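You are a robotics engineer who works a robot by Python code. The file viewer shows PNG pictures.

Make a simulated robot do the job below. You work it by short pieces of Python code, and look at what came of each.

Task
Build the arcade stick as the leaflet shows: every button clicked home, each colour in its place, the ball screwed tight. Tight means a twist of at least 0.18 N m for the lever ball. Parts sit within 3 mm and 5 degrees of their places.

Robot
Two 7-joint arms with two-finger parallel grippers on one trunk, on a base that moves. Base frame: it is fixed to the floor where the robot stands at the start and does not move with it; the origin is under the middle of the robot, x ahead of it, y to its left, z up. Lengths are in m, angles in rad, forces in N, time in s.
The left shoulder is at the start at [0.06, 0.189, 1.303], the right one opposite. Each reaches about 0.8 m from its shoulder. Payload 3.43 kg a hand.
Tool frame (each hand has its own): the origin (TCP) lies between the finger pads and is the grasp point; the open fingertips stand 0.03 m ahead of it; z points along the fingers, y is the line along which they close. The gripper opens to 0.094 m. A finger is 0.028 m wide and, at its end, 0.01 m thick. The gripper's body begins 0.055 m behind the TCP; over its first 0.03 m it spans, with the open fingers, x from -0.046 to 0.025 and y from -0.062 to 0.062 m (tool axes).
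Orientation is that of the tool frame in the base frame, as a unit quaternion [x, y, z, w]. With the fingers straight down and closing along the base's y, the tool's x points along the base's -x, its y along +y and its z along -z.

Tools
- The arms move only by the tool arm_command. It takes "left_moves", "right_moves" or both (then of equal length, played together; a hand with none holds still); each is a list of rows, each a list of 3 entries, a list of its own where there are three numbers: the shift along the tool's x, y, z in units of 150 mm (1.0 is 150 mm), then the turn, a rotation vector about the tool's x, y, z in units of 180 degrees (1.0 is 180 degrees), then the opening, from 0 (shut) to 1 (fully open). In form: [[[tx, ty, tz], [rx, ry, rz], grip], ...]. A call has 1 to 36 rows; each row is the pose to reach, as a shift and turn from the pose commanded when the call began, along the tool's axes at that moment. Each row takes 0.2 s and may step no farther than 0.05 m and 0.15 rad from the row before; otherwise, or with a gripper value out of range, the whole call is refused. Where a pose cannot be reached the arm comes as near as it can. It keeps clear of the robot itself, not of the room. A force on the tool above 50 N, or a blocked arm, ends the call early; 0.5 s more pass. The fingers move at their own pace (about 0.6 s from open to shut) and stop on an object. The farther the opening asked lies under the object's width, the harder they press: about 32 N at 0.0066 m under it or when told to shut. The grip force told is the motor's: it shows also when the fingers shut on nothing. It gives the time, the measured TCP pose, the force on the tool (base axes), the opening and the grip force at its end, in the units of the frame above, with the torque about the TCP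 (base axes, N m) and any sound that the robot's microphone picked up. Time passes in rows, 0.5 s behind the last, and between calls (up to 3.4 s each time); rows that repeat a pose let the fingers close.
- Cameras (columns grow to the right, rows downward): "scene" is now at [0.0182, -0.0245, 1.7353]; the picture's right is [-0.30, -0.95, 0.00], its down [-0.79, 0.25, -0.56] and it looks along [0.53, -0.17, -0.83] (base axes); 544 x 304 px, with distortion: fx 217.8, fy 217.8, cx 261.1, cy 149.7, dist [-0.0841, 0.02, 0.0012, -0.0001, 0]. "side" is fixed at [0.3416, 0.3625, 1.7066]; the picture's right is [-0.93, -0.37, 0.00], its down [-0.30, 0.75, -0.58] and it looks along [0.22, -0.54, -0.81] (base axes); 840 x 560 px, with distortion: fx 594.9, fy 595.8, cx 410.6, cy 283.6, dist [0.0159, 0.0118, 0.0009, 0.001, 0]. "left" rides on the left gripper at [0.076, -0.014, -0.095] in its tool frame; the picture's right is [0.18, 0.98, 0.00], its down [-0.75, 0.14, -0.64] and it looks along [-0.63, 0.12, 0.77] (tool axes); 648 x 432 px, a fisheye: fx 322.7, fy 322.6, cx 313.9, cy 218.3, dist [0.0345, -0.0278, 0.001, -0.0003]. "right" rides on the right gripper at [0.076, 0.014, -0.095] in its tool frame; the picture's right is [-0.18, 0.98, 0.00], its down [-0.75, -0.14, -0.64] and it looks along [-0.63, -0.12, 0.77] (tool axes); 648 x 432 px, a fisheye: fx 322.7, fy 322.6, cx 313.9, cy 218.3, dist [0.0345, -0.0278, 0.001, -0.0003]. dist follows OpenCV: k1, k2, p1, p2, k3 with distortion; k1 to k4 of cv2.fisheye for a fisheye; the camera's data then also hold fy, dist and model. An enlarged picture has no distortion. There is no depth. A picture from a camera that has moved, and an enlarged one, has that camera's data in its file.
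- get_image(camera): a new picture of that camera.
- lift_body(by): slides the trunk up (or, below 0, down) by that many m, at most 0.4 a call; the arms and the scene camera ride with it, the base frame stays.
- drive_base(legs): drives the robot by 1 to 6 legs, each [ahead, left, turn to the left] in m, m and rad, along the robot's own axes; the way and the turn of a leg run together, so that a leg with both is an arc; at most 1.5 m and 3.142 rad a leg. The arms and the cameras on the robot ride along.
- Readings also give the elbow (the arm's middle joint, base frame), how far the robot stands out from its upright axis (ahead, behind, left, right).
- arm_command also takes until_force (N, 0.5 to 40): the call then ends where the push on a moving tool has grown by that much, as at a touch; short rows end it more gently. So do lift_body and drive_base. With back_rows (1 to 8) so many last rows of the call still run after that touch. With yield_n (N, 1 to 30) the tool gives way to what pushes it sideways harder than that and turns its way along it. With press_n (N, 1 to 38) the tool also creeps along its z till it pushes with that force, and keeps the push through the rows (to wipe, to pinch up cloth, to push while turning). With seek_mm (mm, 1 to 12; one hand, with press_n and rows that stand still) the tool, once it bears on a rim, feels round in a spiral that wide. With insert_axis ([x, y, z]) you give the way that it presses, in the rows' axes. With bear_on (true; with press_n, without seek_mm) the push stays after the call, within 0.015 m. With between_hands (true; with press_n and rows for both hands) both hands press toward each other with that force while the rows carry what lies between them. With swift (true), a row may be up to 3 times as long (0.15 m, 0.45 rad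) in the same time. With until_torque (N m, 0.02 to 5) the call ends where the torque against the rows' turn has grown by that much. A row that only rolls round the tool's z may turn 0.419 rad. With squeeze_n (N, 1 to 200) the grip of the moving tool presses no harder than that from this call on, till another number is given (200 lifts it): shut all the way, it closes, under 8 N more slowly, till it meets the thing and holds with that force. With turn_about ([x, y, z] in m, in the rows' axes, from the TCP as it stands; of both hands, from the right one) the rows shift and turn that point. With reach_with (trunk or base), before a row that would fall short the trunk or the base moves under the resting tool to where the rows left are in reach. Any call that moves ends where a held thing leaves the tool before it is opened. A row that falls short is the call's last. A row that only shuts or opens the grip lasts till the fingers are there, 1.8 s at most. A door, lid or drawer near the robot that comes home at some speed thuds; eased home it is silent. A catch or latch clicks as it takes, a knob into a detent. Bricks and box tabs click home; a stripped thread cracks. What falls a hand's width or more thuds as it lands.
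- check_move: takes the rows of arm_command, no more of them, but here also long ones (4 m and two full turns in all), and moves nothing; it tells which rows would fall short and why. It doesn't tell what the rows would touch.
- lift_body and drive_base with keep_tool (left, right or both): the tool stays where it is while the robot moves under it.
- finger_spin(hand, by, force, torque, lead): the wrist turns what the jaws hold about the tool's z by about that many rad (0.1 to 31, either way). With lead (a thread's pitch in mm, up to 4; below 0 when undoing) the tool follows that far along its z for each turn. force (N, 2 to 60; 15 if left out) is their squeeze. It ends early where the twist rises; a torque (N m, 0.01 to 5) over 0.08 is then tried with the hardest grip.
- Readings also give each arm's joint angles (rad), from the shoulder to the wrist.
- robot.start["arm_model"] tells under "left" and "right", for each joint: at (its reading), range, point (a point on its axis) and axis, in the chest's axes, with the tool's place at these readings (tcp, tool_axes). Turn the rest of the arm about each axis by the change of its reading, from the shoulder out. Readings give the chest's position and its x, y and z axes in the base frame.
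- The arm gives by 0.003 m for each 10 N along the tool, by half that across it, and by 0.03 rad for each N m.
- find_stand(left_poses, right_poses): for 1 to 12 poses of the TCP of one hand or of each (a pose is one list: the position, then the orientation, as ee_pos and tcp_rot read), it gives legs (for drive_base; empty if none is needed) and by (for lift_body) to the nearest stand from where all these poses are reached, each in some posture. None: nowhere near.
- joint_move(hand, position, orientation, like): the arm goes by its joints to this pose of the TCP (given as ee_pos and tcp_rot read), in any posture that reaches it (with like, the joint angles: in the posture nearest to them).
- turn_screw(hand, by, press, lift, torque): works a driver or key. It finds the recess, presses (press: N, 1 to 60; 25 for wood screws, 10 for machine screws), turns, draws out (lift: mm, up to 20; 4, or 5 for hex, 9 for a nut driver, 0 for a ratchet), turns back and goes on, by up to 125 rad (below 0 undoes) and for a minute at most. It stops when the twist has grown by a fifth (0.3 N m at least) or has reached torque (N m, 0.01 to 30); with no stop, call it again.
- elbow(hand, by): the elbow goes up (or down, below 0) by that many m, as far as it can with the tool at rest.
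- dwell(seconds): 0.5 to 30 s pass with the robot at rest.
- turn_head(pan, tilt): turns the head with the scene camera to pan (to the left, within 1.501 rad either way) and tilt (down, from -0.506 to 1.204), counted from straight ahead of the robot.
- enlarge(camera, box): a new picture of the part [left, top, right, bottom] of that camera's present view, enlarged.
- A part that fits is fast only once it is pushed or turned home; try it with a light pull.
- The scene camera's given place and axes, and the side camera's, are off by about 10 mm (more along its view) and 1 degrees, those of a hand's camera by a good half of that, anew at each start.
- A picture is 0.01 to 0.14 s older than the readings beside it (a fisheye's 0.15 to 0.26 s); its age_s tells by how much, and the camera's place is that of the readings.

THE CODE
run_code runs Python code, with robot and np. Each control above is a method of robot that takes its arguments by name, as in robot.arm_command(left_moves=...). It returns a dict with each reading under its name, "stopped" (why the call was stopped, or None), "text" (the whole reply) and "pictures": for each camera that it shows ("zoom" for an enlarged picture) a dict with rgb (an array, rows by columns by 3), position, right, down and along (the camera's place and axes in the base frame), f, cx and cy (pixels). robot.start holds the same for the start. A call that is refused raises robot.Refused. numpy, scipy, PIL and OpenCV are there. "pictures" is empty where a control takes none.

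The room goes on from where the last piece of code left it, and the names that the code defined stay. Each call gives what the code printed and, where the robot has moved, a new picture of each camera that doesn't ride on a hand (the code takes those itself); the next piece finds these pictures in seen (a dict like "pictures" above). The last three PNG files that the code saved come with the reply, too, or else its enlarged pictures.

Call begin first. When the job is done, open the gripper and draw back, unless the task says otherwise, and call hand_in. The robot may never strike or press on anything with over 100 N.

Request:
begin()

```text
The code runs in /workdir/runs/start0.
time: 0.0
left_ee_pos: [0.4068, 0.2802, 1.0692]
left_tcp_rot: [0.001, 1.0, 0.0, -0.001]
left_ft_force: [0.3, 0.4, -0.3]
left_wrist_torque: [0.04, 0.0, 0.01]
left_width: 0.0944
left_grip_force: 0.1
left_joint angles: [0.258, 0.508, 0.417, 1.84, 0.0, 0.377, -0.258]
left_elbow: [0.2801, 0.2483, 1.5096]
right_ee_pos: [0.2962, -0.3733, 1.0837]
right_tcp_rot: [0.0, 1.0, 0.0, 0.0]
right_ft_force: [-0.3, 0.7, 0.3]
right_wrist_torque: [0.0, 0.0, 0.01]
right_width: 0.0936
right_grip_force: 0.0
right_joint angles: [0.667, 0.339, 0.476, 2.053, 0.0, 0.274, -0.667]
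right_elbow: [0.2119, -0.3084, 1.5337]
trunk travel left (down, up): [-0.875, 0.115]
robot x, y, heading: [0.0005, 0.0009, 0.0]
stands out: [0.456, 0.23, 0.342, 0.436]
chest position: [0.0015, -0.0007, 1.3066]
chest axes: [[1.0, 0.0, -0.0014], [0.0, 1.0, 0.0003], [0.0014, -0.0003, 1.0]]
head pan, tilt: [-0.307, 0.977]
at 0 s; pictures: scene, side
```

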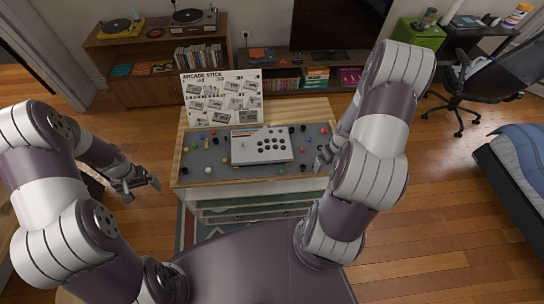

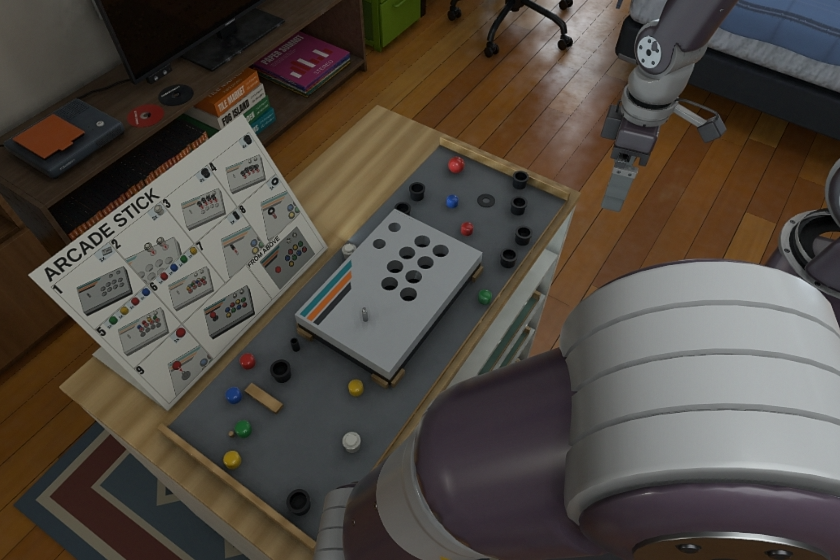

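```python
print(robot.start.keys())
print(robot.start['text'])
r=robot.enlarge(camera='side',box=[20,110,340,420])
print(r['pictures'].keys(), r['pictures']['zoom']['rgb'].shape)
r2=robot.enlarge(camera='scene',box=[175,65,270,130])
r3=robot.enlarge(camera='scene',box=[165,115,340,195])
print(robot.start['arm_model'])
```

```text
dict_keys(['stopped', 'text', 'time', 'left_ee_pos', 'left_tcp_rot', 'left_ft_force', 'left_wrist_torque', 'left_width', 'left_grip_force', 'left_joint angles', 'left_elbow', 'right_ee_pos', 'right_tcp_rot', 'right_ft_force', 'right_wrist_torque', 'right_width', 'right_grip_force', 'right_joint angles', 'right_elbow', 'trunk travel left (down, up)', 'robot x, y, heading', 'stands out', 'chest position', 'chest axes', 'head pan, tilt', 'pictures', 'arm_model'])
time: 0.0
left_ee_pos: [0.4068, 0.2802, 1.0692]
left_tcp_rot: [0.001, 1.0, 0.0, -0.001]
left_ft_force: [0.3, 0.4, -0.3]
left_wrist_torque: [0.04, 0.0, 0.01]
left_width: 0.0944
left_grip_force: 0.1
left_joint angles: [0.258, 0.508, 0.417, 1.84, 0.0, 0.377, -0.258]
left_elbow: [0.2801, 0.2483, 1.5096]
right_ee_pos: [0.2962, -0.3733, 1.0837]
right_tcp_rot: [0.0, 1.0, 0.0, 0.0]
right_ft_force: [-0.3, 0.7, 0.3]
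right_wrist_torque: [0.0, 0.0, 0.01]
right_width: 0.0936
right_grip_force: 0.0
right_joint angles: [0.667, 0.339, 0.476, 2.053, 0.0, 0.274, -0.667]
right_elbow: [0.2119, -0.3084, 1.5337]
trunk travel left (down, up): [-0.875, 0.115]
robot x, y, heading: [0.0005, 0.0009, 0.0]
stands out: [0.456, 0.23, 0.342, 0.436]
chest position: [0.0015, -0.0007, 1.3066]
chest axes: [[1.0, 0.0, -0.0014], [0.0, 1.0, 0.0003], [0.0014, -0.0003, 1.0]]
head pan, tilt: [-0.307, 0.977]
dict_keys(['zoom']) (564, 840, 3)
{'left': {'at': [0.25813, 0.50859, 0.41661, 1.8394, 0.00017, 0.37682, -0.25848], 'range': [[-2.25147, 2.25147], [-0.31416, 2.70526], [-0.45379, 1.65806], [0.03491, 2.56563], [-2.86234, 2.86234], [-2.00713, 0.95993], [-3.00197, 3.00197]], 'point': [[0.0583, 0.1892, -0.1036], [0.0582, 0.1892, -0.0036], [0.1327, 0.209, 0.1352], [0.2754, 0.2467, 0.2032], [0.3375, 0.2631, 0.1356], [0.4032, 0.2803, -0.0353], [0.4034, 0.2803, -0.1053]], 'axis': [[-0.0014, 0.0003, 1.0], [-0.2553, 0.9669, -0.0006], [-0.2553, 0.9669, -0.0006], [-0.2553, 0.9669, -0.0006], [-0.3573, -0.0937, 0.9293], [-0.2555, 0.9668, -0.0007], [-0.0018, 0.0003, 1.0]], 'slides': [False, False, False, False, False, False, False], 'tcp': [0.4036, 0.2802, -0.2403], 'tool_axes': [[-1.0, 0.0001, -0.0018], [0.0001, 1.0, -0.0003], [0.0018, -0.0003, -1.0]]}, 'right': {'at': [0.66637, 0.33859, 0.47665, 2.05251, 0.00052, 0.27349, -0.66689], 'range': [[-2.25147, 2.25147], [-0.31416, 2.70526], [-0.45379, 1.65806], [0.03491, 2.56563], [-2.86234, 2.86234], [-2.00713, 0.95993], [-3.00197, 3.00197]], 'point': [[0.0583, -0.1885, -0.1035], [0.0582, -0.1884, -0.0035], [0.0995, -0.221, 0.1464], [0.2089, -0.3071, 0.2301], [0.2536, -0.3422, 0.1563], [0.293, -0.373, -0.0207], [0.2931, -0.3731, -0.0907]], 'axis': [[0.0014, -0.0003, -1.0], [0.6181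, 0.7861, 0.0006], [0.6181, 0.7861, 0.0006], [0.6181, 0.7861, 0.0006], [0.2139, -0.1675, -0.9624], [0.6185, 0.7858, 0.0008], [0.0018, -0.0004, -1.0]], 'slides': [False, False, False, False, False, False, False], 'tcp': [0.2933, -0.3731, -0.2257], 'tool_axes': [[-1.0, -0.0001, -0.0018], [-0.0001, 1.0, -0.0004], [0.0018, -0.0004, -1.0]]}}
at 0 s; pictures: 002_zoom.png, 003_zoom.png, 004_zoom.png
```

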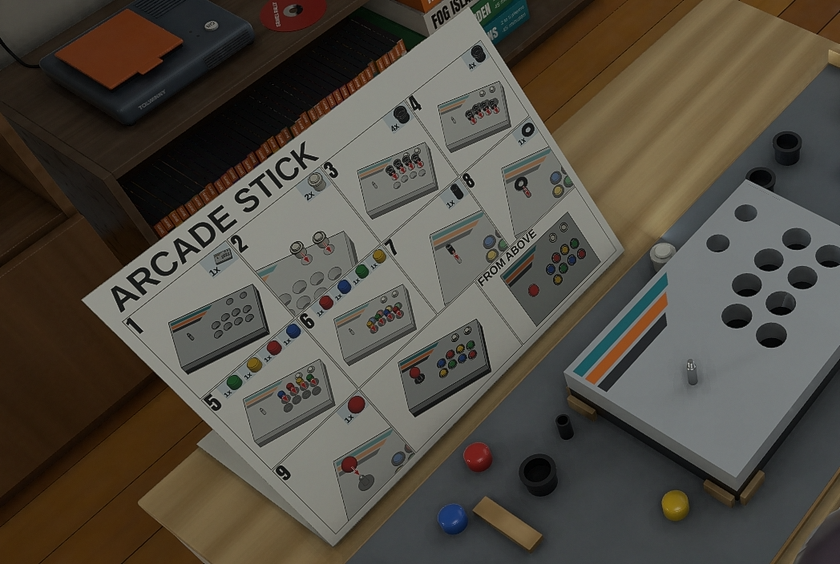

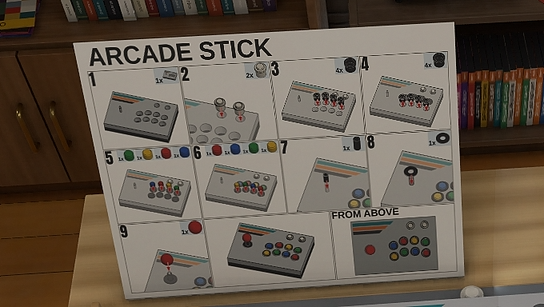

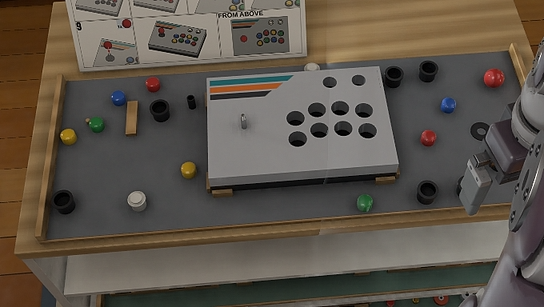

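```python
from PIL import Image
import cv2
def save(img,name,scale=1):
    im=Image.fromarray(np.asarray(img).astype(np.uint8))
    if scale!=1: im=im.resize((int(im.width*scale),int(im.height*scale)),Image.LANCZOS)
    im.save(name)
def zoom(cam,box):
    return robot.enlarge(camera=cam,box=box)['pictures']['zoom']
a=zoom('side',[55,215,195,325]); b=zoom('side',[160,135,300,245]); c=zoom('side',[95,260,235,370])
save(a['rgb'],'a.png',1.3);save(b['rgb'],'b.png',1.3);save(c['rgb'],'c.png',1.3)
print({k:v for k,v in a.items() if k!='rgb'})
```

```text
{'position': array([0.3416, 0.3625, 1.7066]), 'right': array([-0.9278, -0.3731,  0.    ]), 'down': array([-0.3027,  0.7526, -0.5848]), 'along': array([ 0.2182, -0.5426, -0.8112]), 'f': 3062.1, 'cx': 1884.5, 'cy': 352.2, 'age_s': 0.091}
at 0 s; pictures: a.png, b.png, c.png
```

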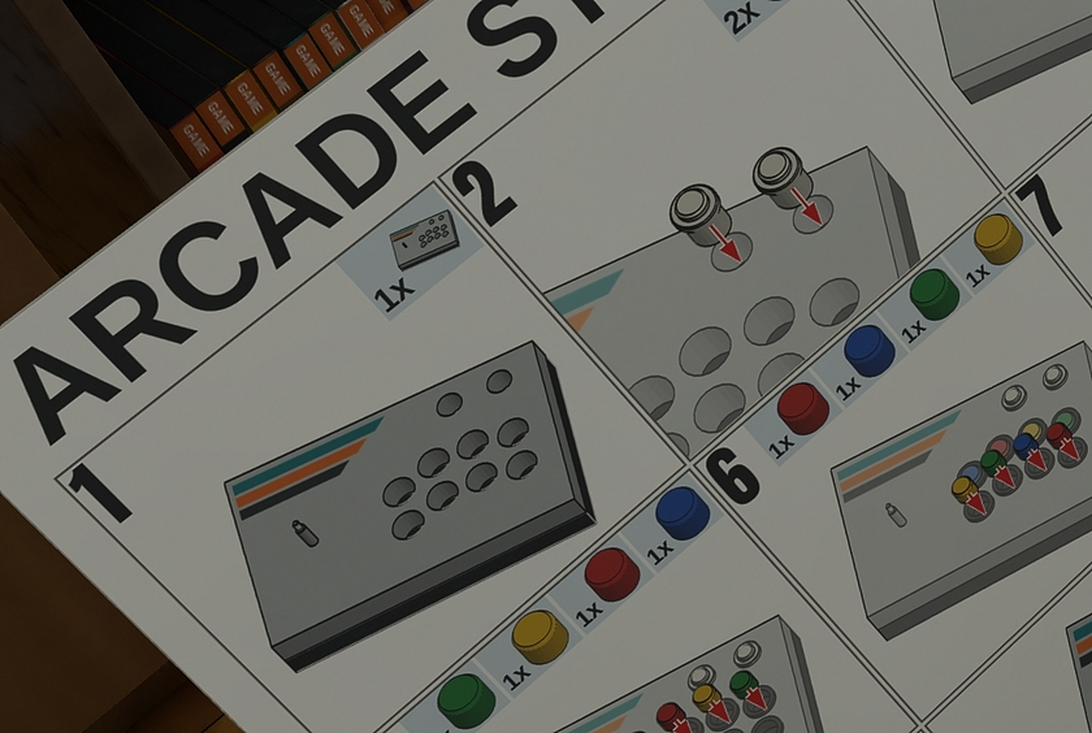

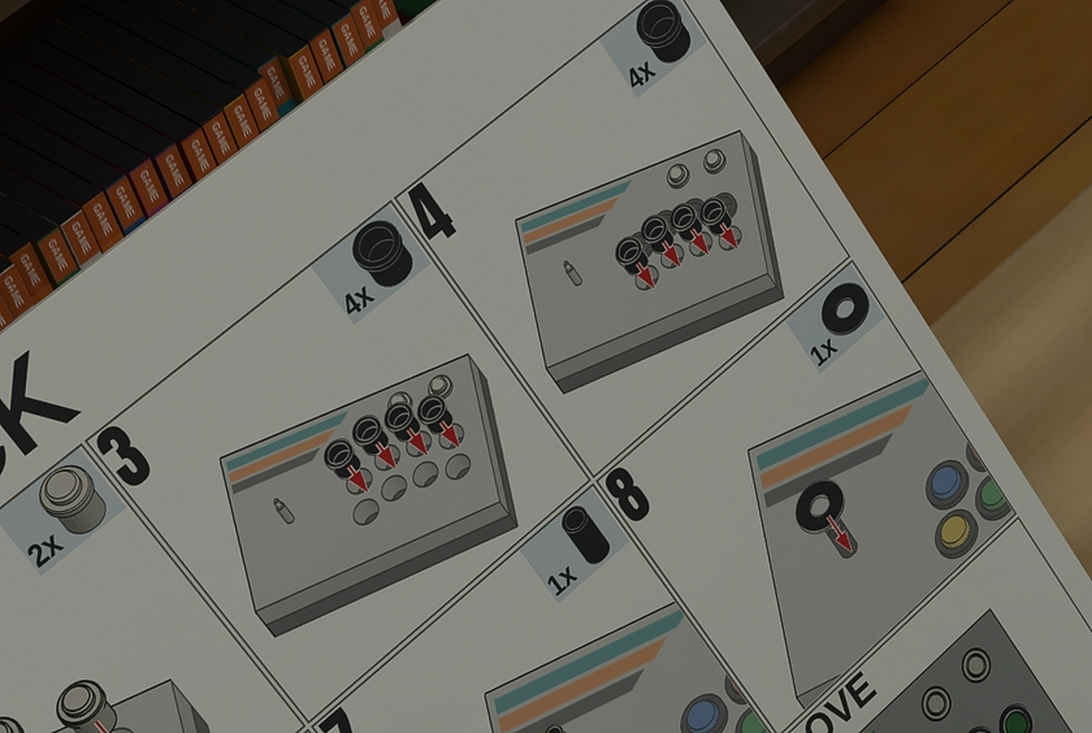

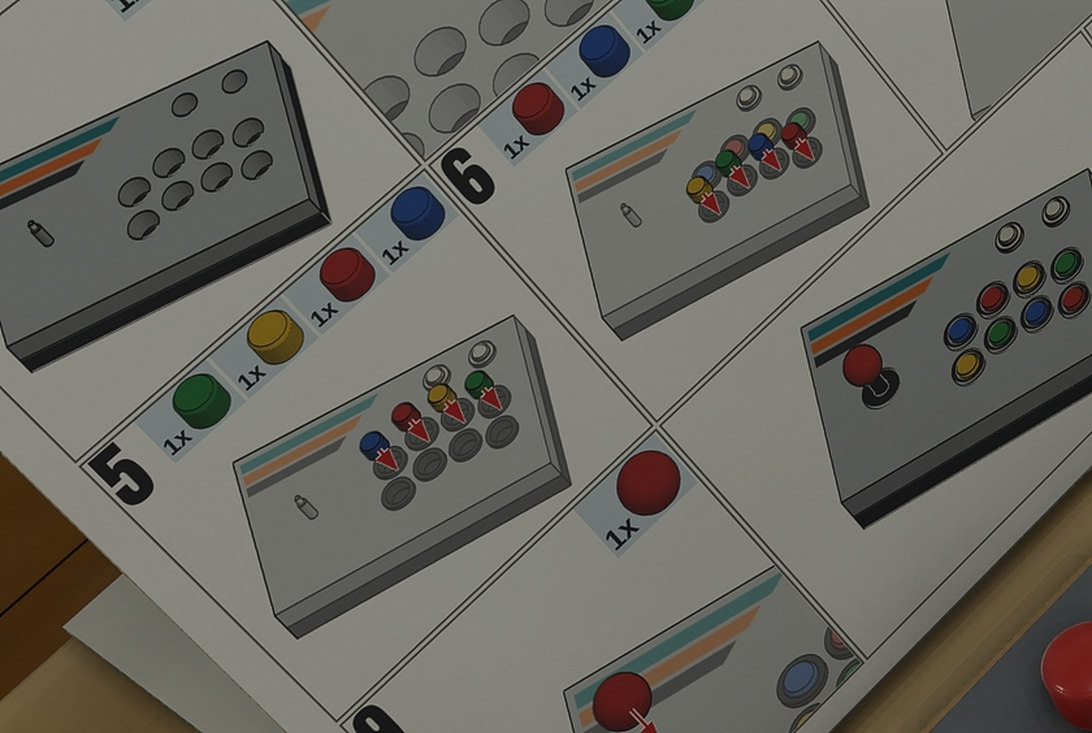

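```python
a=zoom('side',[205,180,335,300]); b=zoom('side',[140,280,280,400]); c=zoom('scene',[228,104,266,128])
save(a['rgb'],'a.png',1.3);save(b['rgb'],'b.png',1.3);save(c['rgb'],'c.png',1.8)
```

```text
at 0 s; pictures: a.png, b.png, c.png
```

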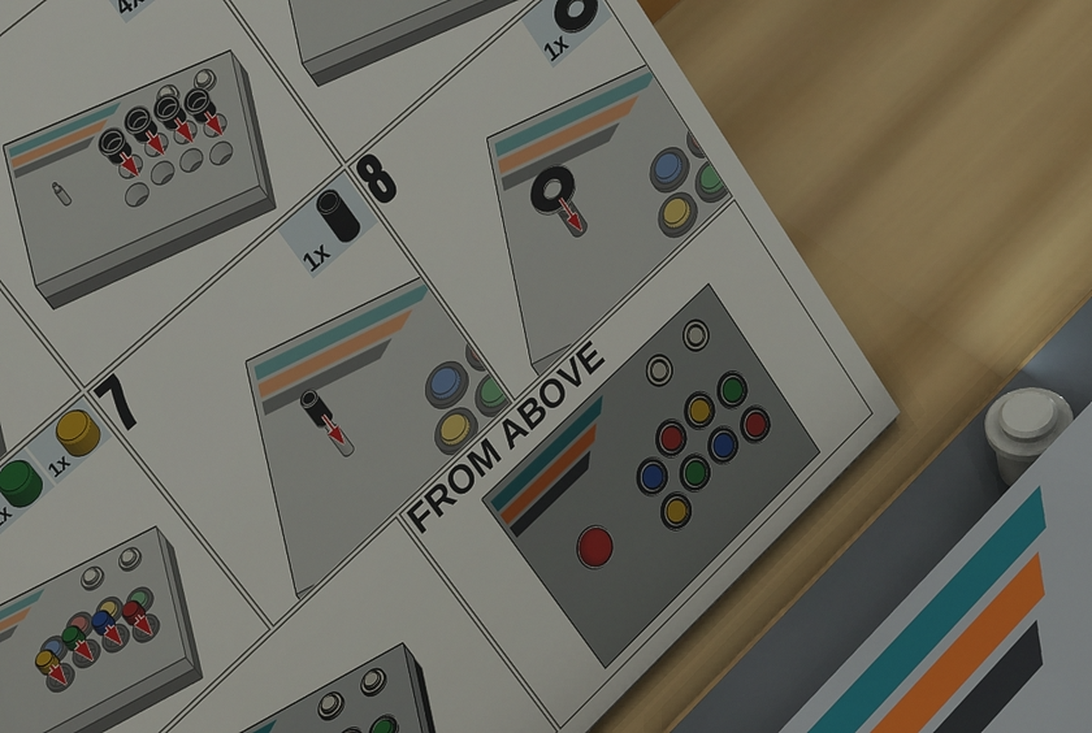

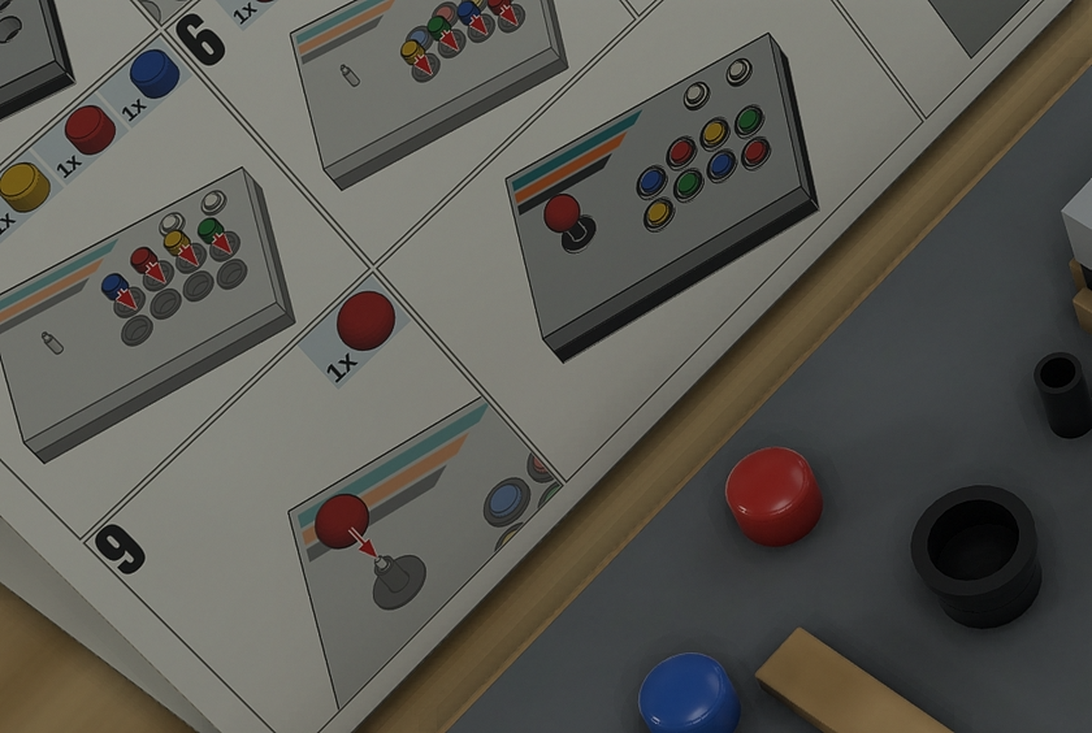

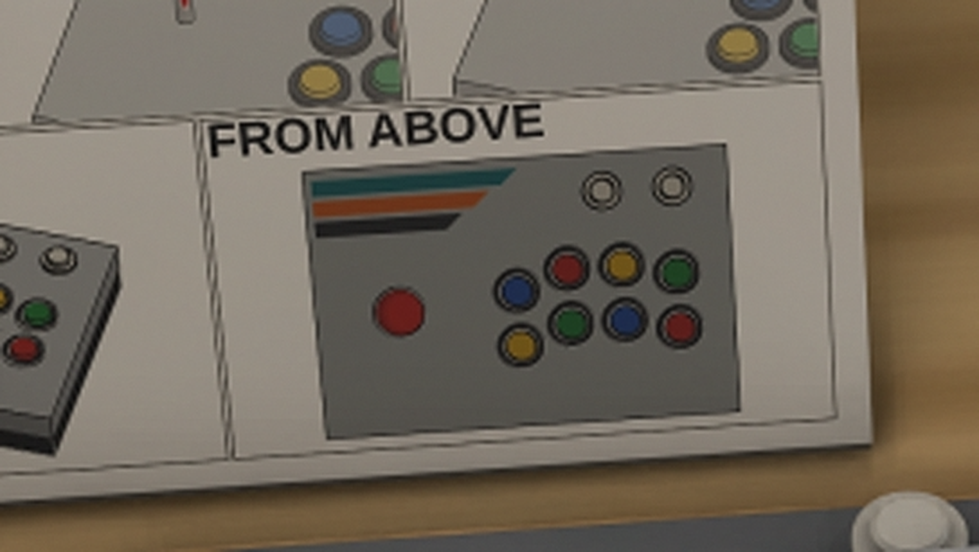

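```python
a=zoom('side',[380,135,590,315]); b=zoom('side',[190,320,420,530]); c=zoom('side',[285,200,500,400])
save(a['rgb'],'a.png',1.4);save(b['rgb'],'b.png',1.4);save(c['rgb'],'c.png',1.4)
ZA,ZB,ZC=a,b,c
for z in (a,b,c): print({k:v for k,v in z.items() if k!='rgb'},z['rgb'].shape)
print({k:{kk:vv for kk,vv in v.items() if kk!='rgb'} for k,v in robot.start['pictures'].items()})
```

```text
{'position': array([0.3416, 0.3625, 1.7066]), 'right': array([-0.9278, -0.3731,  0.    ]), 'down': array([-0.3027,  0.7526, -0.5848]), 'along': array([ 0.2182, -0.5426, -0.8112]), 'f': 1868.2, 'cx': 187.1, 'cy': 465.7, 'age_s': 0.091} (564, 840, 3)
{'position': array([0.3416, 0.3625, 1.7066]), 'right': array([-0.9278, -0.3731,  0.    ]), 'down': array([-0.3027,  0.7526, -0.5848]), 'along': array([ 0.2182, -0.5426, -0.8112]), 'f': 1607.1, 'cx': 704.8, 'cy': -97.8, 'age_s': 0.091} (564, 840, 3)
{'position': array([0.3416, 0.3625, 1.7066]), 'right': array([-0.9278, -0.3731,  0.    ]), 'down': array([-0.3027,  0.7526, -0.5848]), 'along': array([ 0.2182, -0.5426, -0.8112]), 'f': 1681.5, 'cx': 471.1, 'cy': 236.0, 'age_s': 0.091} (564, 840, 3)
{'scene': {'position': array([ 0.0182, -0.0245,  1.7353]), 'right': array([-3.019e-01, -9.534e-01,  1.000e-04]), 'down': array([-0.7912,  0.2504, -0.558 ]), 'along': array([ 0.5319, -0.1685, -0.8298]), 'f': 217.8, 'cx': 261.1, 'cy': 149.7, 'fy': 217.8, 'dist': array([-0.0841,  0.02  ,  0.0012, -0.0001,  0.    ]), 'model': 'radial', 'age_s': 0.019}, 'right': {'position': array([ 0.2202, -0.3599,  1.1782]), 'right': array([0.1831, 0.9831, 0.0012]), 'down': array([ 0.7534, -0.1411,  0.6422]), 'along': array([ 0.6315, -0.1167, -0.7666]), 'f': 322.7, 'cx': 313.9, 'cy': 218.3, 'fy': 322.6, 'dist': array([ 0.0345, -0.0278,  0.001 , -0.0003]), 'model': 'fisheye',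 'age_s': 0.252}, 'left': {'position': array([0.3307, 0.2662, 1.1633]), 'right': array([-1.834e-01,  9.830e-01, -6.000e-04]), 'down': array([0.753 , 0.141 , 0.6426]), 'along': array([ 0.6318,  0.1174, -0.7662]), 'f': 322.7, 'cx': 313.9, 'cy': 218.3, 'fy': 322.6, 'dist': array([ 0.0345, -0.0278,  0.001 , -0.0003]), 'model': 'fisheye', 'age_s': 0.199}, 'side': {'position': array([0.3416, 0.3625, 1.7066]), 'right': array([-0.9278, -0.3731,  0.    ]), 'down': array([-0.3027,  0.7526, -0.5848]), 'along': array([ 0.2182, -0.5426, -0.8112]), 'f': 594.9, 'cx': 410.6, 'cy': 283.6, 'fy': 595.8, 'dist': array([0.0159, 0.0118, 0.0009, 0.001 , 0.    ]), 'model': 'radial', 'age_s': 0.091}}
at 0 s; pictures: a.png, b.png, c.png
```

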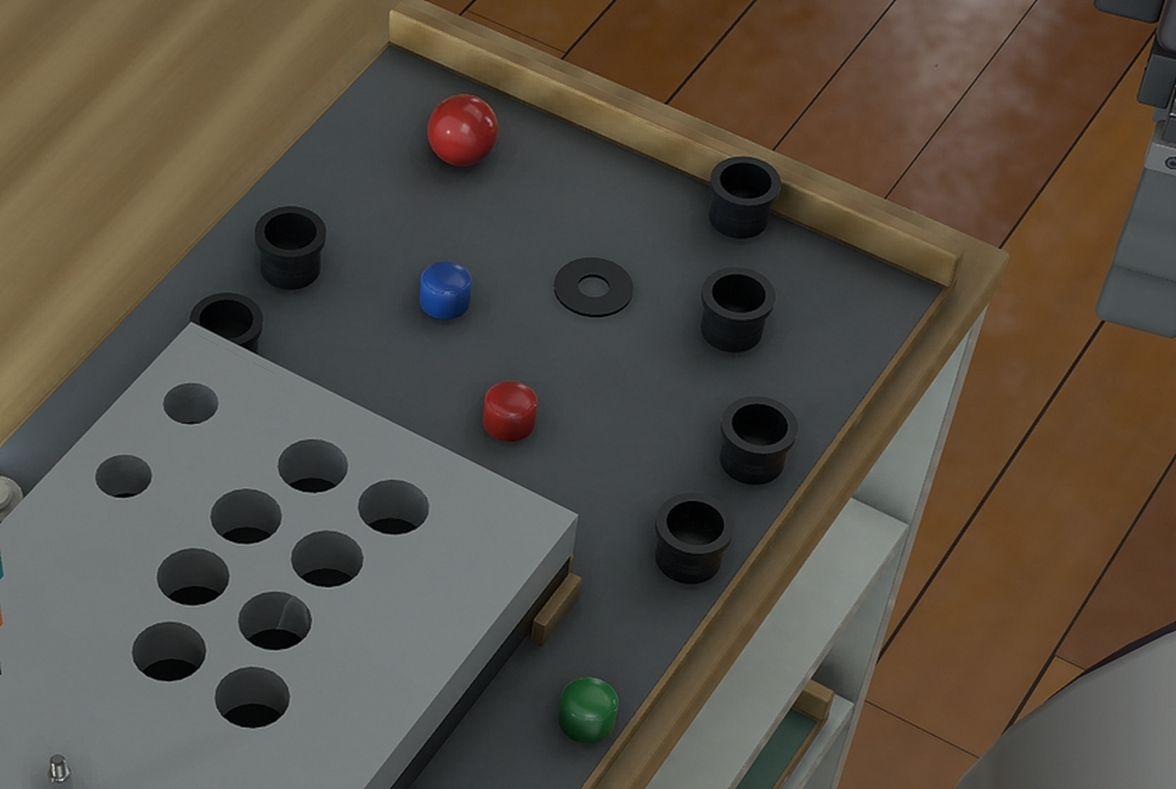

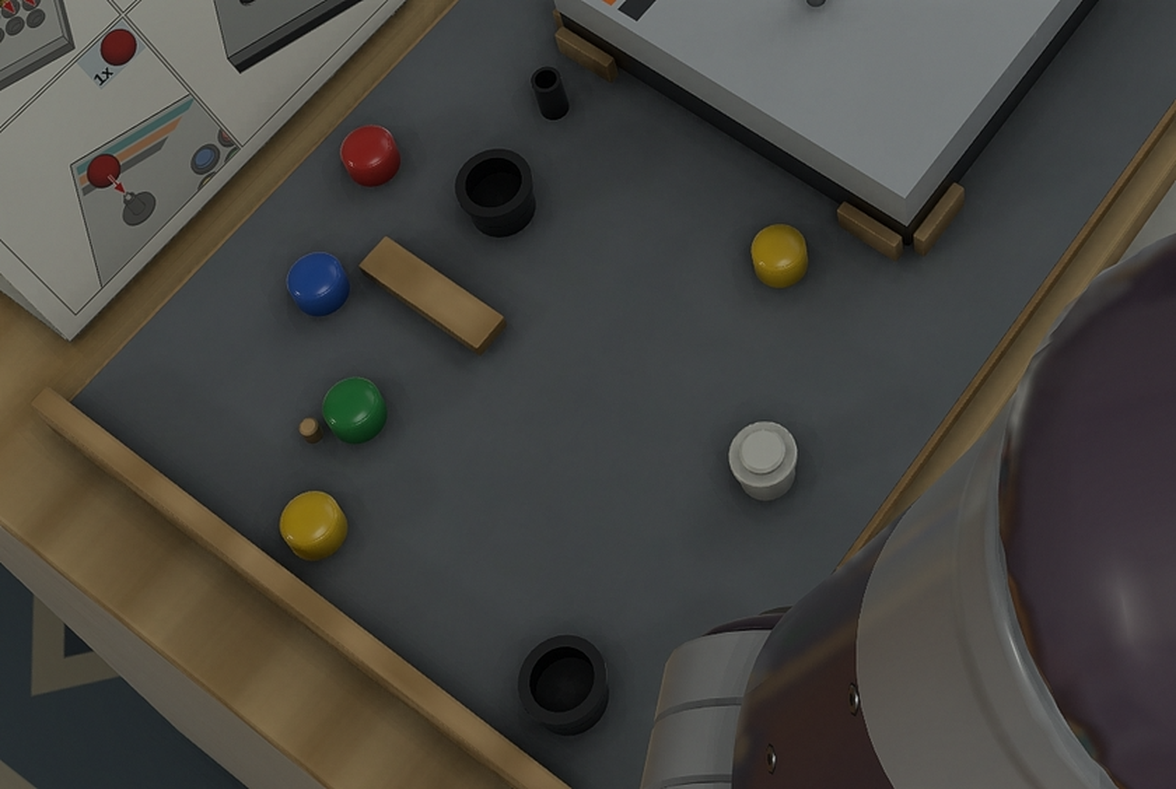

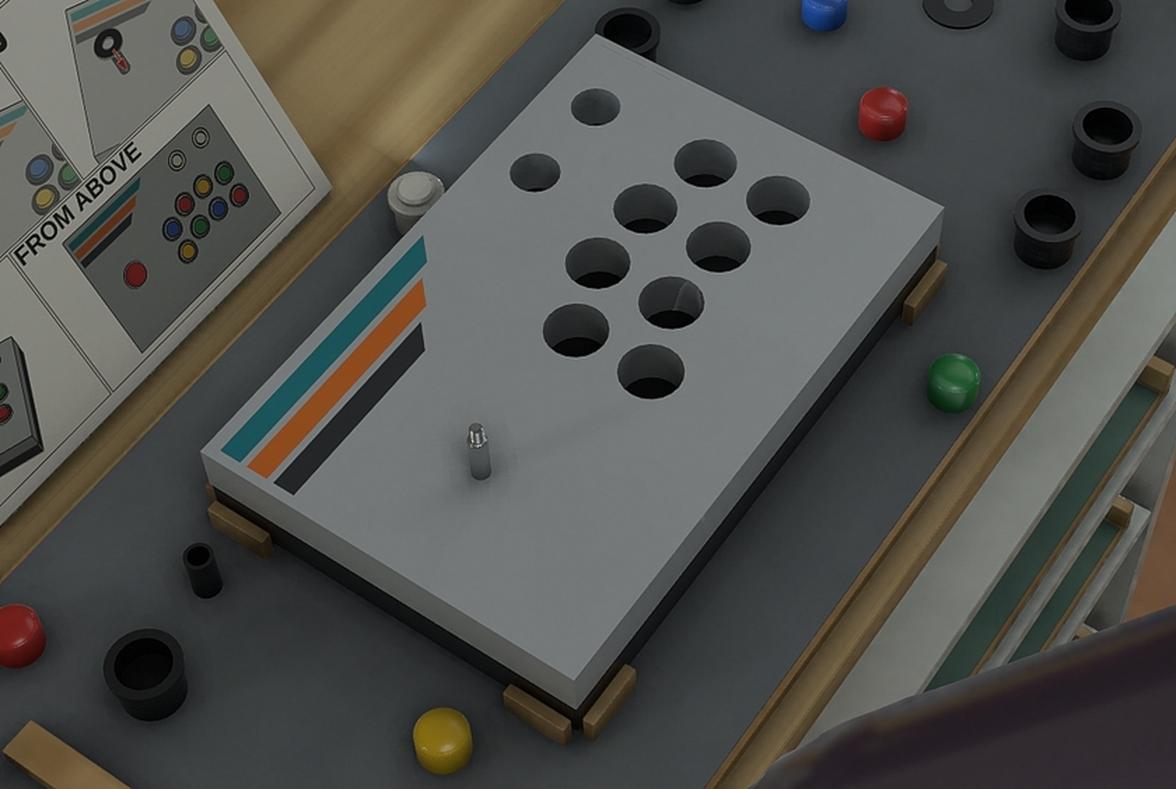

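```python
from scipy.spatial.transform import Rotation as Rot
np.set_printoptions(precision=4,suppress=True,linewidth=160)
def camR(p):
    R=np.stack([p['right'],p['down'],p['along']],1)
    U,_,V=np.linalg.svd(R); return U@V
def Kof(p): return np.array([[p['f'],0,p['cx']],[0,p.get('fy',p['f']),p['cy']],[0,0,1.]])
def ray(p,uv):
    uv=np.array(uv,float).reshape(-1,1,2)
    m=p.get('model')
    if m=='fisheye': n=cv2.fisheye.undistortPoints(uv,Kof(p),np.array(p['dist'],float))
    elif m=='radial': n=cv2.undistortPoints(uv,Kof(p),np.array(p['dist'],float))
    else: n=(uv-[p['cx'],p['cy']])/p['f']
    n=n.reshape(-1,2); d=np.c_[n,np.ones(len(n))]@camR(p).T
    return (d/np.linalg.norm(d,axis=1,keepdims=True)).squeeze()
def proj(p,X):
    X=np.array(X,float).reshape(-1,3); c=(X-p['position'])@camR(p)
    m=p.get('model')
    if m=='fisheye': uv=cv2.fisheye.projectPoints(c.reshape(-1,1,3),np.zeros(3),np.zeros(3),Kof(p),np.array(p['dist'],float))[0]
    elif m=='radial': uv=cv2.projectPoints(c,np.zeros(3),np.zeros(3),Kof(p),np.array(p['dist'],float))[0]
    else: uv=c[:,:2]/c[:,2:]*p['f']+[p['cx'],p['cy']]
    return uv.reshape(-1,2).squeeze()
def onz(p,uv,z):
    d=np.atleast_2d(ray(p,uv)); t=(z-p['position'][2])/d[:,2]
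    return (p['position']+d*t[:,None]).squeeze()
def tri(obs):
    A=np.zeros((3,3));b=np.zeros(3)
    for p,uv in obs:
        d=ray(p,uv);M=np.eye(3)-np.outer(d,d);A+=M;b+=M@p['position']
    X=np.linalg.solve(A,b)
    return X,[np.linalg.norm(np.cross(X-p['position'],ray(p,uv))) for p,uv in obs]
ZS=r3['pictures']['zoom']
print({k:v for k,v in ZS.items() if k!='rgb'})
pairs={'FL':((209,178),(574,680)),'FR':((399,164),(943,208)),'BL':((206,77),(202,452)),'BR':((380,66),(596,34)),'w1':((329.5,82),(535,172)),'w2':((359,80),(595,107)),'f1':((297,139),(651,371))}
for k,(s,c) in pairs.items():
    print(k,tri([(ZS,s),(ZC,np.array(c)/1.4)]))
L=robot.get_image(camera='left');Rr=robot.get_image(camera='right')
print(L['text'])
save(L['pictures']['left']['rgb'],'a.png',1.5);save(Rr['pictures']['right']['rgb'],'b.png',1.5)
```

```text
{'position': array([ 0.0182, -0.0245,  1.7353]), 'right': array([-0.3019, -0.9534,  0.0001]), 'down': array([-0.7912,  0.2504, -0.558 ]), 'along': array([ 0.5319, -0.1685, -0.8298]), 'f': 665.5, 'cx': 299.3, 'cy': 137.2, 'age_s': 0.019}
FL (array([ 0.5465, -0.0431,  0.8498]), [np.float64(0.00956684397315866), np.float64(0.009566843973158639)])
FR (array([ 0.4811, -0.3302,  0.8535]), [np.float64(0.008210675783987305), np.float64(0.00821067578398726)])
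BL (array([ 0.7396, -0.0839,  0.8515]), [np.float64(0.00999785409352724), np.float64(0.009997854093527386)])
BR (array([ 0.6759, -0.3755,  0.8495]), [np.float64(0.008772850304603385), np.float64(0.008772850304603485)])
w1 (array([ 0.6673, -0.2807,  0.852 ]), [np.float64(0.008584808482591843), np.float64(0.008584808482591728)])
w2 (array([ 0.6573, -0.3301,  0.8506]), [np.float64(0.008652175329815175), np.float64(0.00865217532981486)])
f1 (array([ 0.5729, -0.1935,  0.8536]), [np.float64(0.008370862029491681), np.float64(0.008370862029491805)])
taken
at 0 s; pictures: a.png, b.png
```

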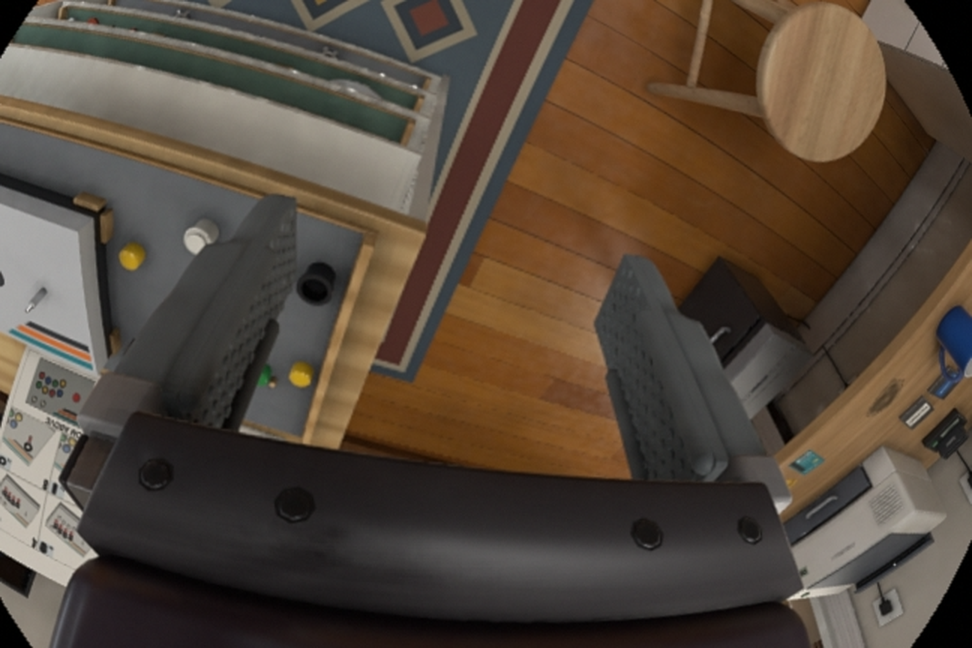

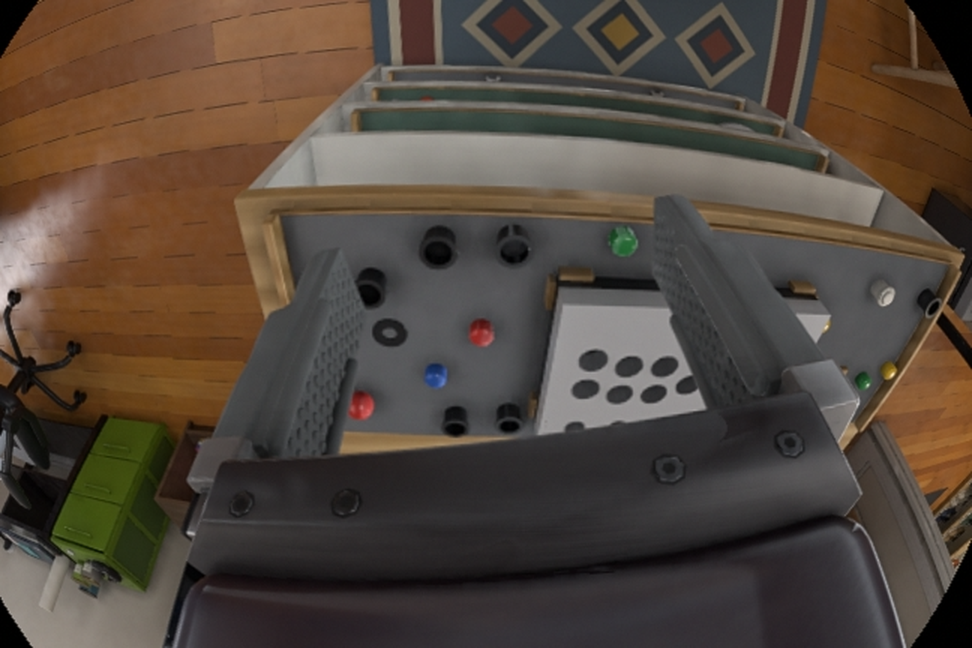

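```python
zt=0.807
A={'ball':((462,130),.0175),'hA':((745,177),.03),'hB':((738,291),.03),'hC':((759,421),.03),'hD':((694,519),.03),'hE':((290,229),.03),'hF':((227,316),.03),'blueR':((446,280),.018),'redR':((510,399),.018),'greenR':((590,699),.018),'washer':((593,286),.002),'tblFR':((1008,252),0)}
B={'redL':((369,148),.018),'blueL':((316,277),.018),'greenL':((353,404),.018),'yelL':((311,519),.018),'yelM':((779,247),.018),'whiteF':((763,447),.035),'hG':((494,184),.03),'hH':((563,680),.03),'sleeve':((546,78),.03),'peg':((308,427),.01),'bar1':((374,252),.01),'bar2':((490,333),.01)}
C={'whiteB':((416,187),.035),'shaft':((476,428),.085)}
rough={}
for Z,D in ((ZA,A),(ZB,B),(ZC,C)):
    for k,(uv,h) in D.items():
        rough[k]=onz(Z,np.array(uv)/1.4,zt+h); print(k,rough[k])
S0=robot.start['pictures']['side'];SC0=robot.start['pictures']['scene']
for k,(a,b) in {'leafTL':((30,274),(179.5,73.5)),'leafTR':((243,116),(261,68.5)),'leafBR':((327,248),(263,122)),'leafBL':((167,410),(189,127.5)),'tblBR':((379,106),(327,97))}.items():
    print(k,tri([(S0,a),(SC0,b)]))
print(tri([(ZA,np.array((593,286))/1.4),(ZS,(480,130))]))
```

```text
ball [ 0.6053 -0.5537  0.8245]
hA [ 0.4672 -0.5604  0.837 ]
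hB [ 0.45   -0.4879  0.837 ]
hC [ 0.4201 -0.416   0.837 ]
hD [ 0.431  -0.3525  0.837 ]
hE [ 0.6537 -0.4485  0.837 ]
hF [ 0.66   -0.3868  0.837 ]
blueR [ 0.5789 -0.456   0.825 ]
redR [ 0.5279 -0.3978  0.825 ]
greenR [ 0.445  -0.2553  0.825 ]
washer [ 0.5177 -0.493   0.809 ]
tblFR [ 0.3414 -0.5899  0.807 ]
redL [0.7744 0.0191 0.825 ]
blueL [0.7629 0.0815 0.825 ]
greenL [0.7184 0.1249 0.825 ]
yelL [0.7085 0.1729 0.825 ]
yelM [ 0.5857 -0.005   0.825 ]
whiteF [0.5498 0.084  0.842 ]
hG [0.7092 0.0189 0.837 ]
hH [0.5821 0.1934 0.837 ]
sleeve [ 0.7137 -0.0363  0.837 ]
peg [0.7338 0.1383 0.817 ]
bar1 [0.7497 0.0594 0.817 ]
bar2 [0.6845 0.0737 0.817 ]
whiteB [ 0.7124 -0.2504  0.842 ]
shaft [ 0.6126 -0.1078  0.892 ]
leafTL (array([1.0207, 0.0951, 1.0476]), [np.float64(0.008558943112651669), np.float64(0.008558943112651709)])
leafTR (array([ 0.9274, -0.3098,  1.0473]), [np.float64(0.009184032170208424), np.float64(0.009184032170208944)])
leafBR (array([ 0.7801, -0.2731,  0.8015]), [np.float64(0.012281528188211955), np.float64(0.0122815281882121)])
leafBL (array([0.8673, 0.1312, 0.8035]), [np.float64(0.011415272773725735), np.float64(0.011415272773725536)])
tblBR (array([ 0.8643, -0.722 ,  0.7948]), [np.float64(0.011585304224786182), np.float64(0.011585304224786163)])
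(array([ 0.5234, -0.4989,  0.8128]), [np.float64(0.008766977368606215), np.float64(0.00876697736860627)])
at 0 s; pictures: none, as the robot has not moved
```

```python
th0=np.radians(-12.8)
def Rdown(yaw): return Rot.from_euler('z',yaw)*Rot.from_quat([0,1,0,0])
q=list(Rdown(th0).as_quat())
def P(k,z=0.84): return [float(rough[k][0]),float(rough[k][1]),z]+[float(x) for x in q]
rough['w2']=np.array([0.657,-0.33,0.85])
lp=[P(k) for k in ('redL','yelL','hH','whiteF','w2','shaft')]+[P('w2',0.98)]
rp=[P(k) for k in ('ball','hA','hC','hE','greenR','whiteB','shaft')]+[P('whiteB',0.98)]
r=robot.find_stand(left_poses=lp,right_poses=rp);print(r['text'])
r=robot.turn_head(pan=0.0,tilt=1.2);print(r['text'])
```

```text
legs: None
by: None
time: 1.2
left_ee_pos: [0.407, 0.2802, 1.069]
left_tcp_rot: [0.001, 1.0, 0.0, -0.001]
left_ft_force: [0.2, -0.6, 0.1]
left_wrist_torque: [0.03, 0.07, 0.01]
left_width: 0.0944
left_grip_force: 0.1
left_joint angles: [0.258, 0.51, 0.417, 1.838, -0.002, 0.377, -0.257]
left_elbow: [0.2768, 0.2461, 1.5097]
right_ee_pos: [0.2964, -0.3733, 1.0834]
right_tcp_rot: [0.0, 1.0, 0.0, 0.0]
right_ft_force: [-0.1, 0.6, 0.3]
right_wrist_torque: [0.03, 0.01, -0.01]
right_width: 0.0936
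right_grip_force: 0.2
right_joint angles: [0.667, 0.34, 0.476, 2.051, -0.002, 0.274, -0.665]
right_elbow: [0.2119, -0.3084, 1.5337]
trunk travel left (down, up): [-0.875, 0.115]
robot x, y, heading: [0.0005, 0.0009, 0.0]
stands out: [0.456, 0.23, 0.342, 0.436]
chest position: [0.0015, -0.0007, 1.3066]
chest axes: [[1.0, 0.0, -0.0014], [0.0, 1.0, 0.0003], [0.0014, -0.0003, 1.0]]
head pan, tilt: [0.002, 1.199]
at 1 s; pictures: scene, side
```

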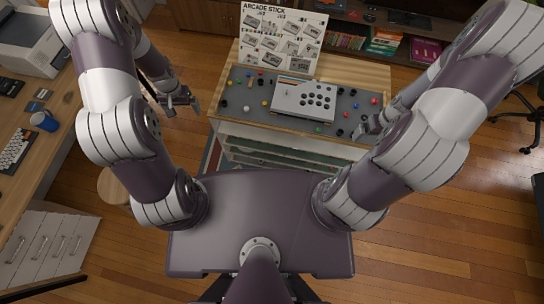

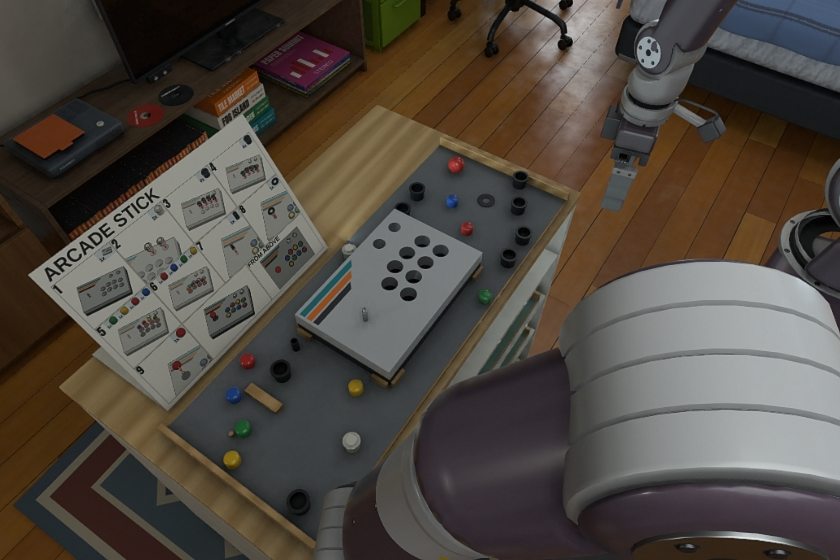

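```python
AM=robot.start['arm_model']
def fk(hand,qv,chest=np.zeros(3),Rc=np.eye(3),full=False):
    m=AM[hand];T=np.eye(4);pts=[]
    for i in range(7):
        a=np.array(m['axis'][i]);a=a/np.linalg.norm(a);p=np.array(m['point'][i])
        pts.append(Rc@(T[:3,:3]@p+T[:3,3])+chest)
        Ti=np.eye(4);Ti[:3,:3]=Rot.from_rotvec(a*(qv[i]-m['at'][i])).as_matrix();Ti[:3,3]=p-Ti[:3,:3]@p
        T=T@Ti
    pos=Rc@(T[:3,:3]@np.array(m['tcp'])+T[:3,3])+chest
    Rm=Rc@T[:3,:3]@np.array(m['tool_axes']).T
    return (pos,Rm,pts) if full else (pos,Rm)
for h in ('left','right'):
    pt=np.array(AM[h]['point']);print(np.linalg.norm(np.diff(pt,axis=0),axis=1),np.linalg.norm(pt[5]-pt[3]))
for nm,(l,rr) in {'rightonly':(None,[P(k) for k in ('ball','hA','hC','hE','greenR','whiteB','shaft')]),'leftonly':([P(k) for k in ('redL','yelL','hH','whiteF','w2','shaft')],None),'one':(None,[P('whiteB')]),'one2':([P('w2')],None),'both':([P(k) for k in ('redL','yelL','hH','whiteF','shaft')],[P(k) for k in ('ball','hA','hC','hE','whiteB')])}.items():
    kw={}
    if l: kw['left_poses']=l
    if rr: kw['right_poses']=rr
    try: print(nm,robot.find_stand(**kw)['text'])
    except Exception as e: print(nm,e)
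```

```text
[0.1    0.1588 0.1625 0.0932 0.1839 0.07  ] 0.2726610533244526
[0.1    0.1589 0.1624 0.0931 0.1839 0.07  ] 0.2726100878544299
rightonly legs: [[0.15, -0.15, 0.0]]
by: -0.2
leftonly legs: [[0.15, 0.0, 0.0], [0.0, 0.0, -1.047]]
by: -0.2
one legs: [[0.15, 0.0, 0.0], [0.0, 0.0, 0.262]]
by: -0.2
one2 legs: [[0.15, -0.3, 0.0], [0.0, 0.0, -0.262]]
by: -0.1
both legs: [[0.15, -0.075, 0.0], [0.0, 0.0, -0.262]]
by: -0.2
at 1 s; pictures: scene, side
```

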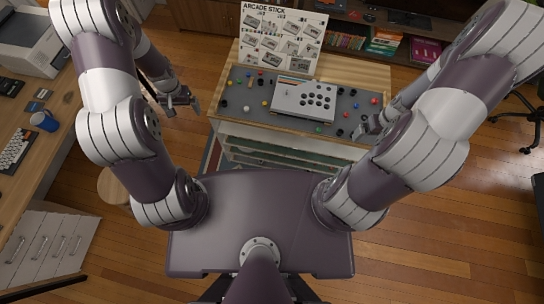

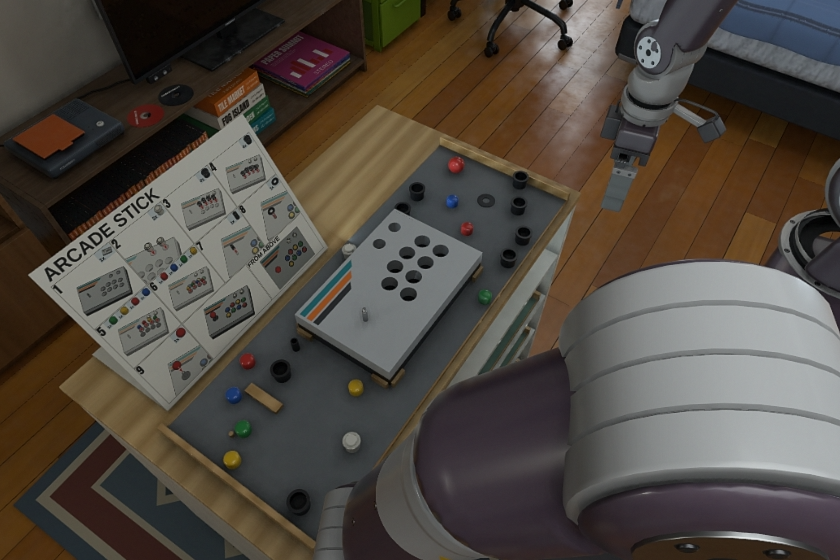

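```python
import datetime
ST={'last':r if 'left_ee_pos' in r else robot.start}
GR={'left':1.0,'right':1.0}
def upd(r):
    if 'left_ee_pos' in r: ST['last']=r
    return r
def pose(h):
    r=ST['last'];return np.array(r[h+'_ee_pos'],float),Rot.from_quat(r[h+'_tcp_rot'])
def brief(r,h):
    extra=[l for l in r['text'].split('\n') if not any(l.startswith(s) for s in ('time','left_','right_','trunk travel','robot x','stands out','chest','head pan'))]
    print(f"t={r['time']} pos={np.array(r[h+'_ee_pos'])} F={r[h+'_ft_force']} T={r[h+'_wrist_torque']} w={r[h+'_width']} gf={r[h+'_grip_force']} stop={r['stopped']}",*extra)
def row(p0,R0,p,R,g):
    return [[float(x) for x in R0.inv().apply(p-p0)/0.15],[float(x) for x in (R0.inv()*R).as_rotvec()/np.pi],float(g)]
def path_rows(h,wps,step=0.03,astep=0.11,hold=0,g=None):
    p0,R0=pose(h);rows=[];pa,Ra=p0,R0
    g=GR[h] if g is None else g
    for (p,R) in wps:
        p=np.array(p,float);R=Ra if R is None else R
        rv=(Ra.inv()*R).as_rotvec()
        n=int(max(1,np.ceil(np.linalg.norm(p-pa)/step),np.ceil(np.linalg.norm(rv)/astep)))
        for i in range(1,n+1):
            s=i/n;rows.append(row(p0,R0,pa+(p-pa)*s,Ra*Rot.from_rotvec(rv*s),g))
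        pa,Ra=p,R
    rows+= [rows[-1]]*hold
    return rows
def cmd(h,rows,**kw):
    r=upd(robot.arm_command(**{h+'_moves':rows},**kw));GR[h]=rows[-1][2];return r
def go(h,p,R=None,g=None,step=0.03,astep=0.11,hold=1,v=True,**kw):
    while True:
        rows=path_rows(h,[(p,R)],step,astep,hold,g)
        r=cmd(h,rows[:36],**kw)
        if len(rows)-hold<=36 or r['stopped']: break
    if v: brief(r,h)
    return r
def pic(h):
    return robot.get_image(camera=h)['pictures'][h]
upd(robot.dwell(seconds=0.5))
print(ST['last']['left_ee_pos'],ST['last']['left_tcp_rot'])
p,R=pose('left')
Rn=Rot.from_euler('z',-1.9)*R
rows=path_rows('left',[(p,Rn)]);print(robot.check_move(left_moves=rows)['text'])
go('left',p,Rn)
a=pic('left');save(a['rgb'],'a.png',1.5);print({k:v for k,v in a.items() if k!='rgb'})
```

```text
[0.407, 0.2802, 1.069] [0.001, 1.0, 0.0, -0.001]
every row is in reach
t=6.3 pos=[0.4054 0.2789 1.0692] F=[0.2, 0.1, -0.5] T=[-0.01, -0.01, 0.01] w=0.0944 gf=0.1 stop=None left joints allow a turn about the tool's z of: [0.698, -5.061]
{'position': array([0.4173, 0.3559, 1.1629]), 'right': array([ 0.9895, -0.1448, -0.0029]), 'down': array([-0.1095, -0.7601,  0.6406]), 'along': array([-0.0949, -0.6335, -0.7679]), 'f': 322.7, 'cx': 313.9, 'cy': 218.3, 'fy': 322.6, 'dist': array([ 0.0345, -0.0278,  0.001 , -0.0003]), 'model': 'fisheye', 'age_s': 0.214}
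at 6 s; pictures: scene, side, a.png
```

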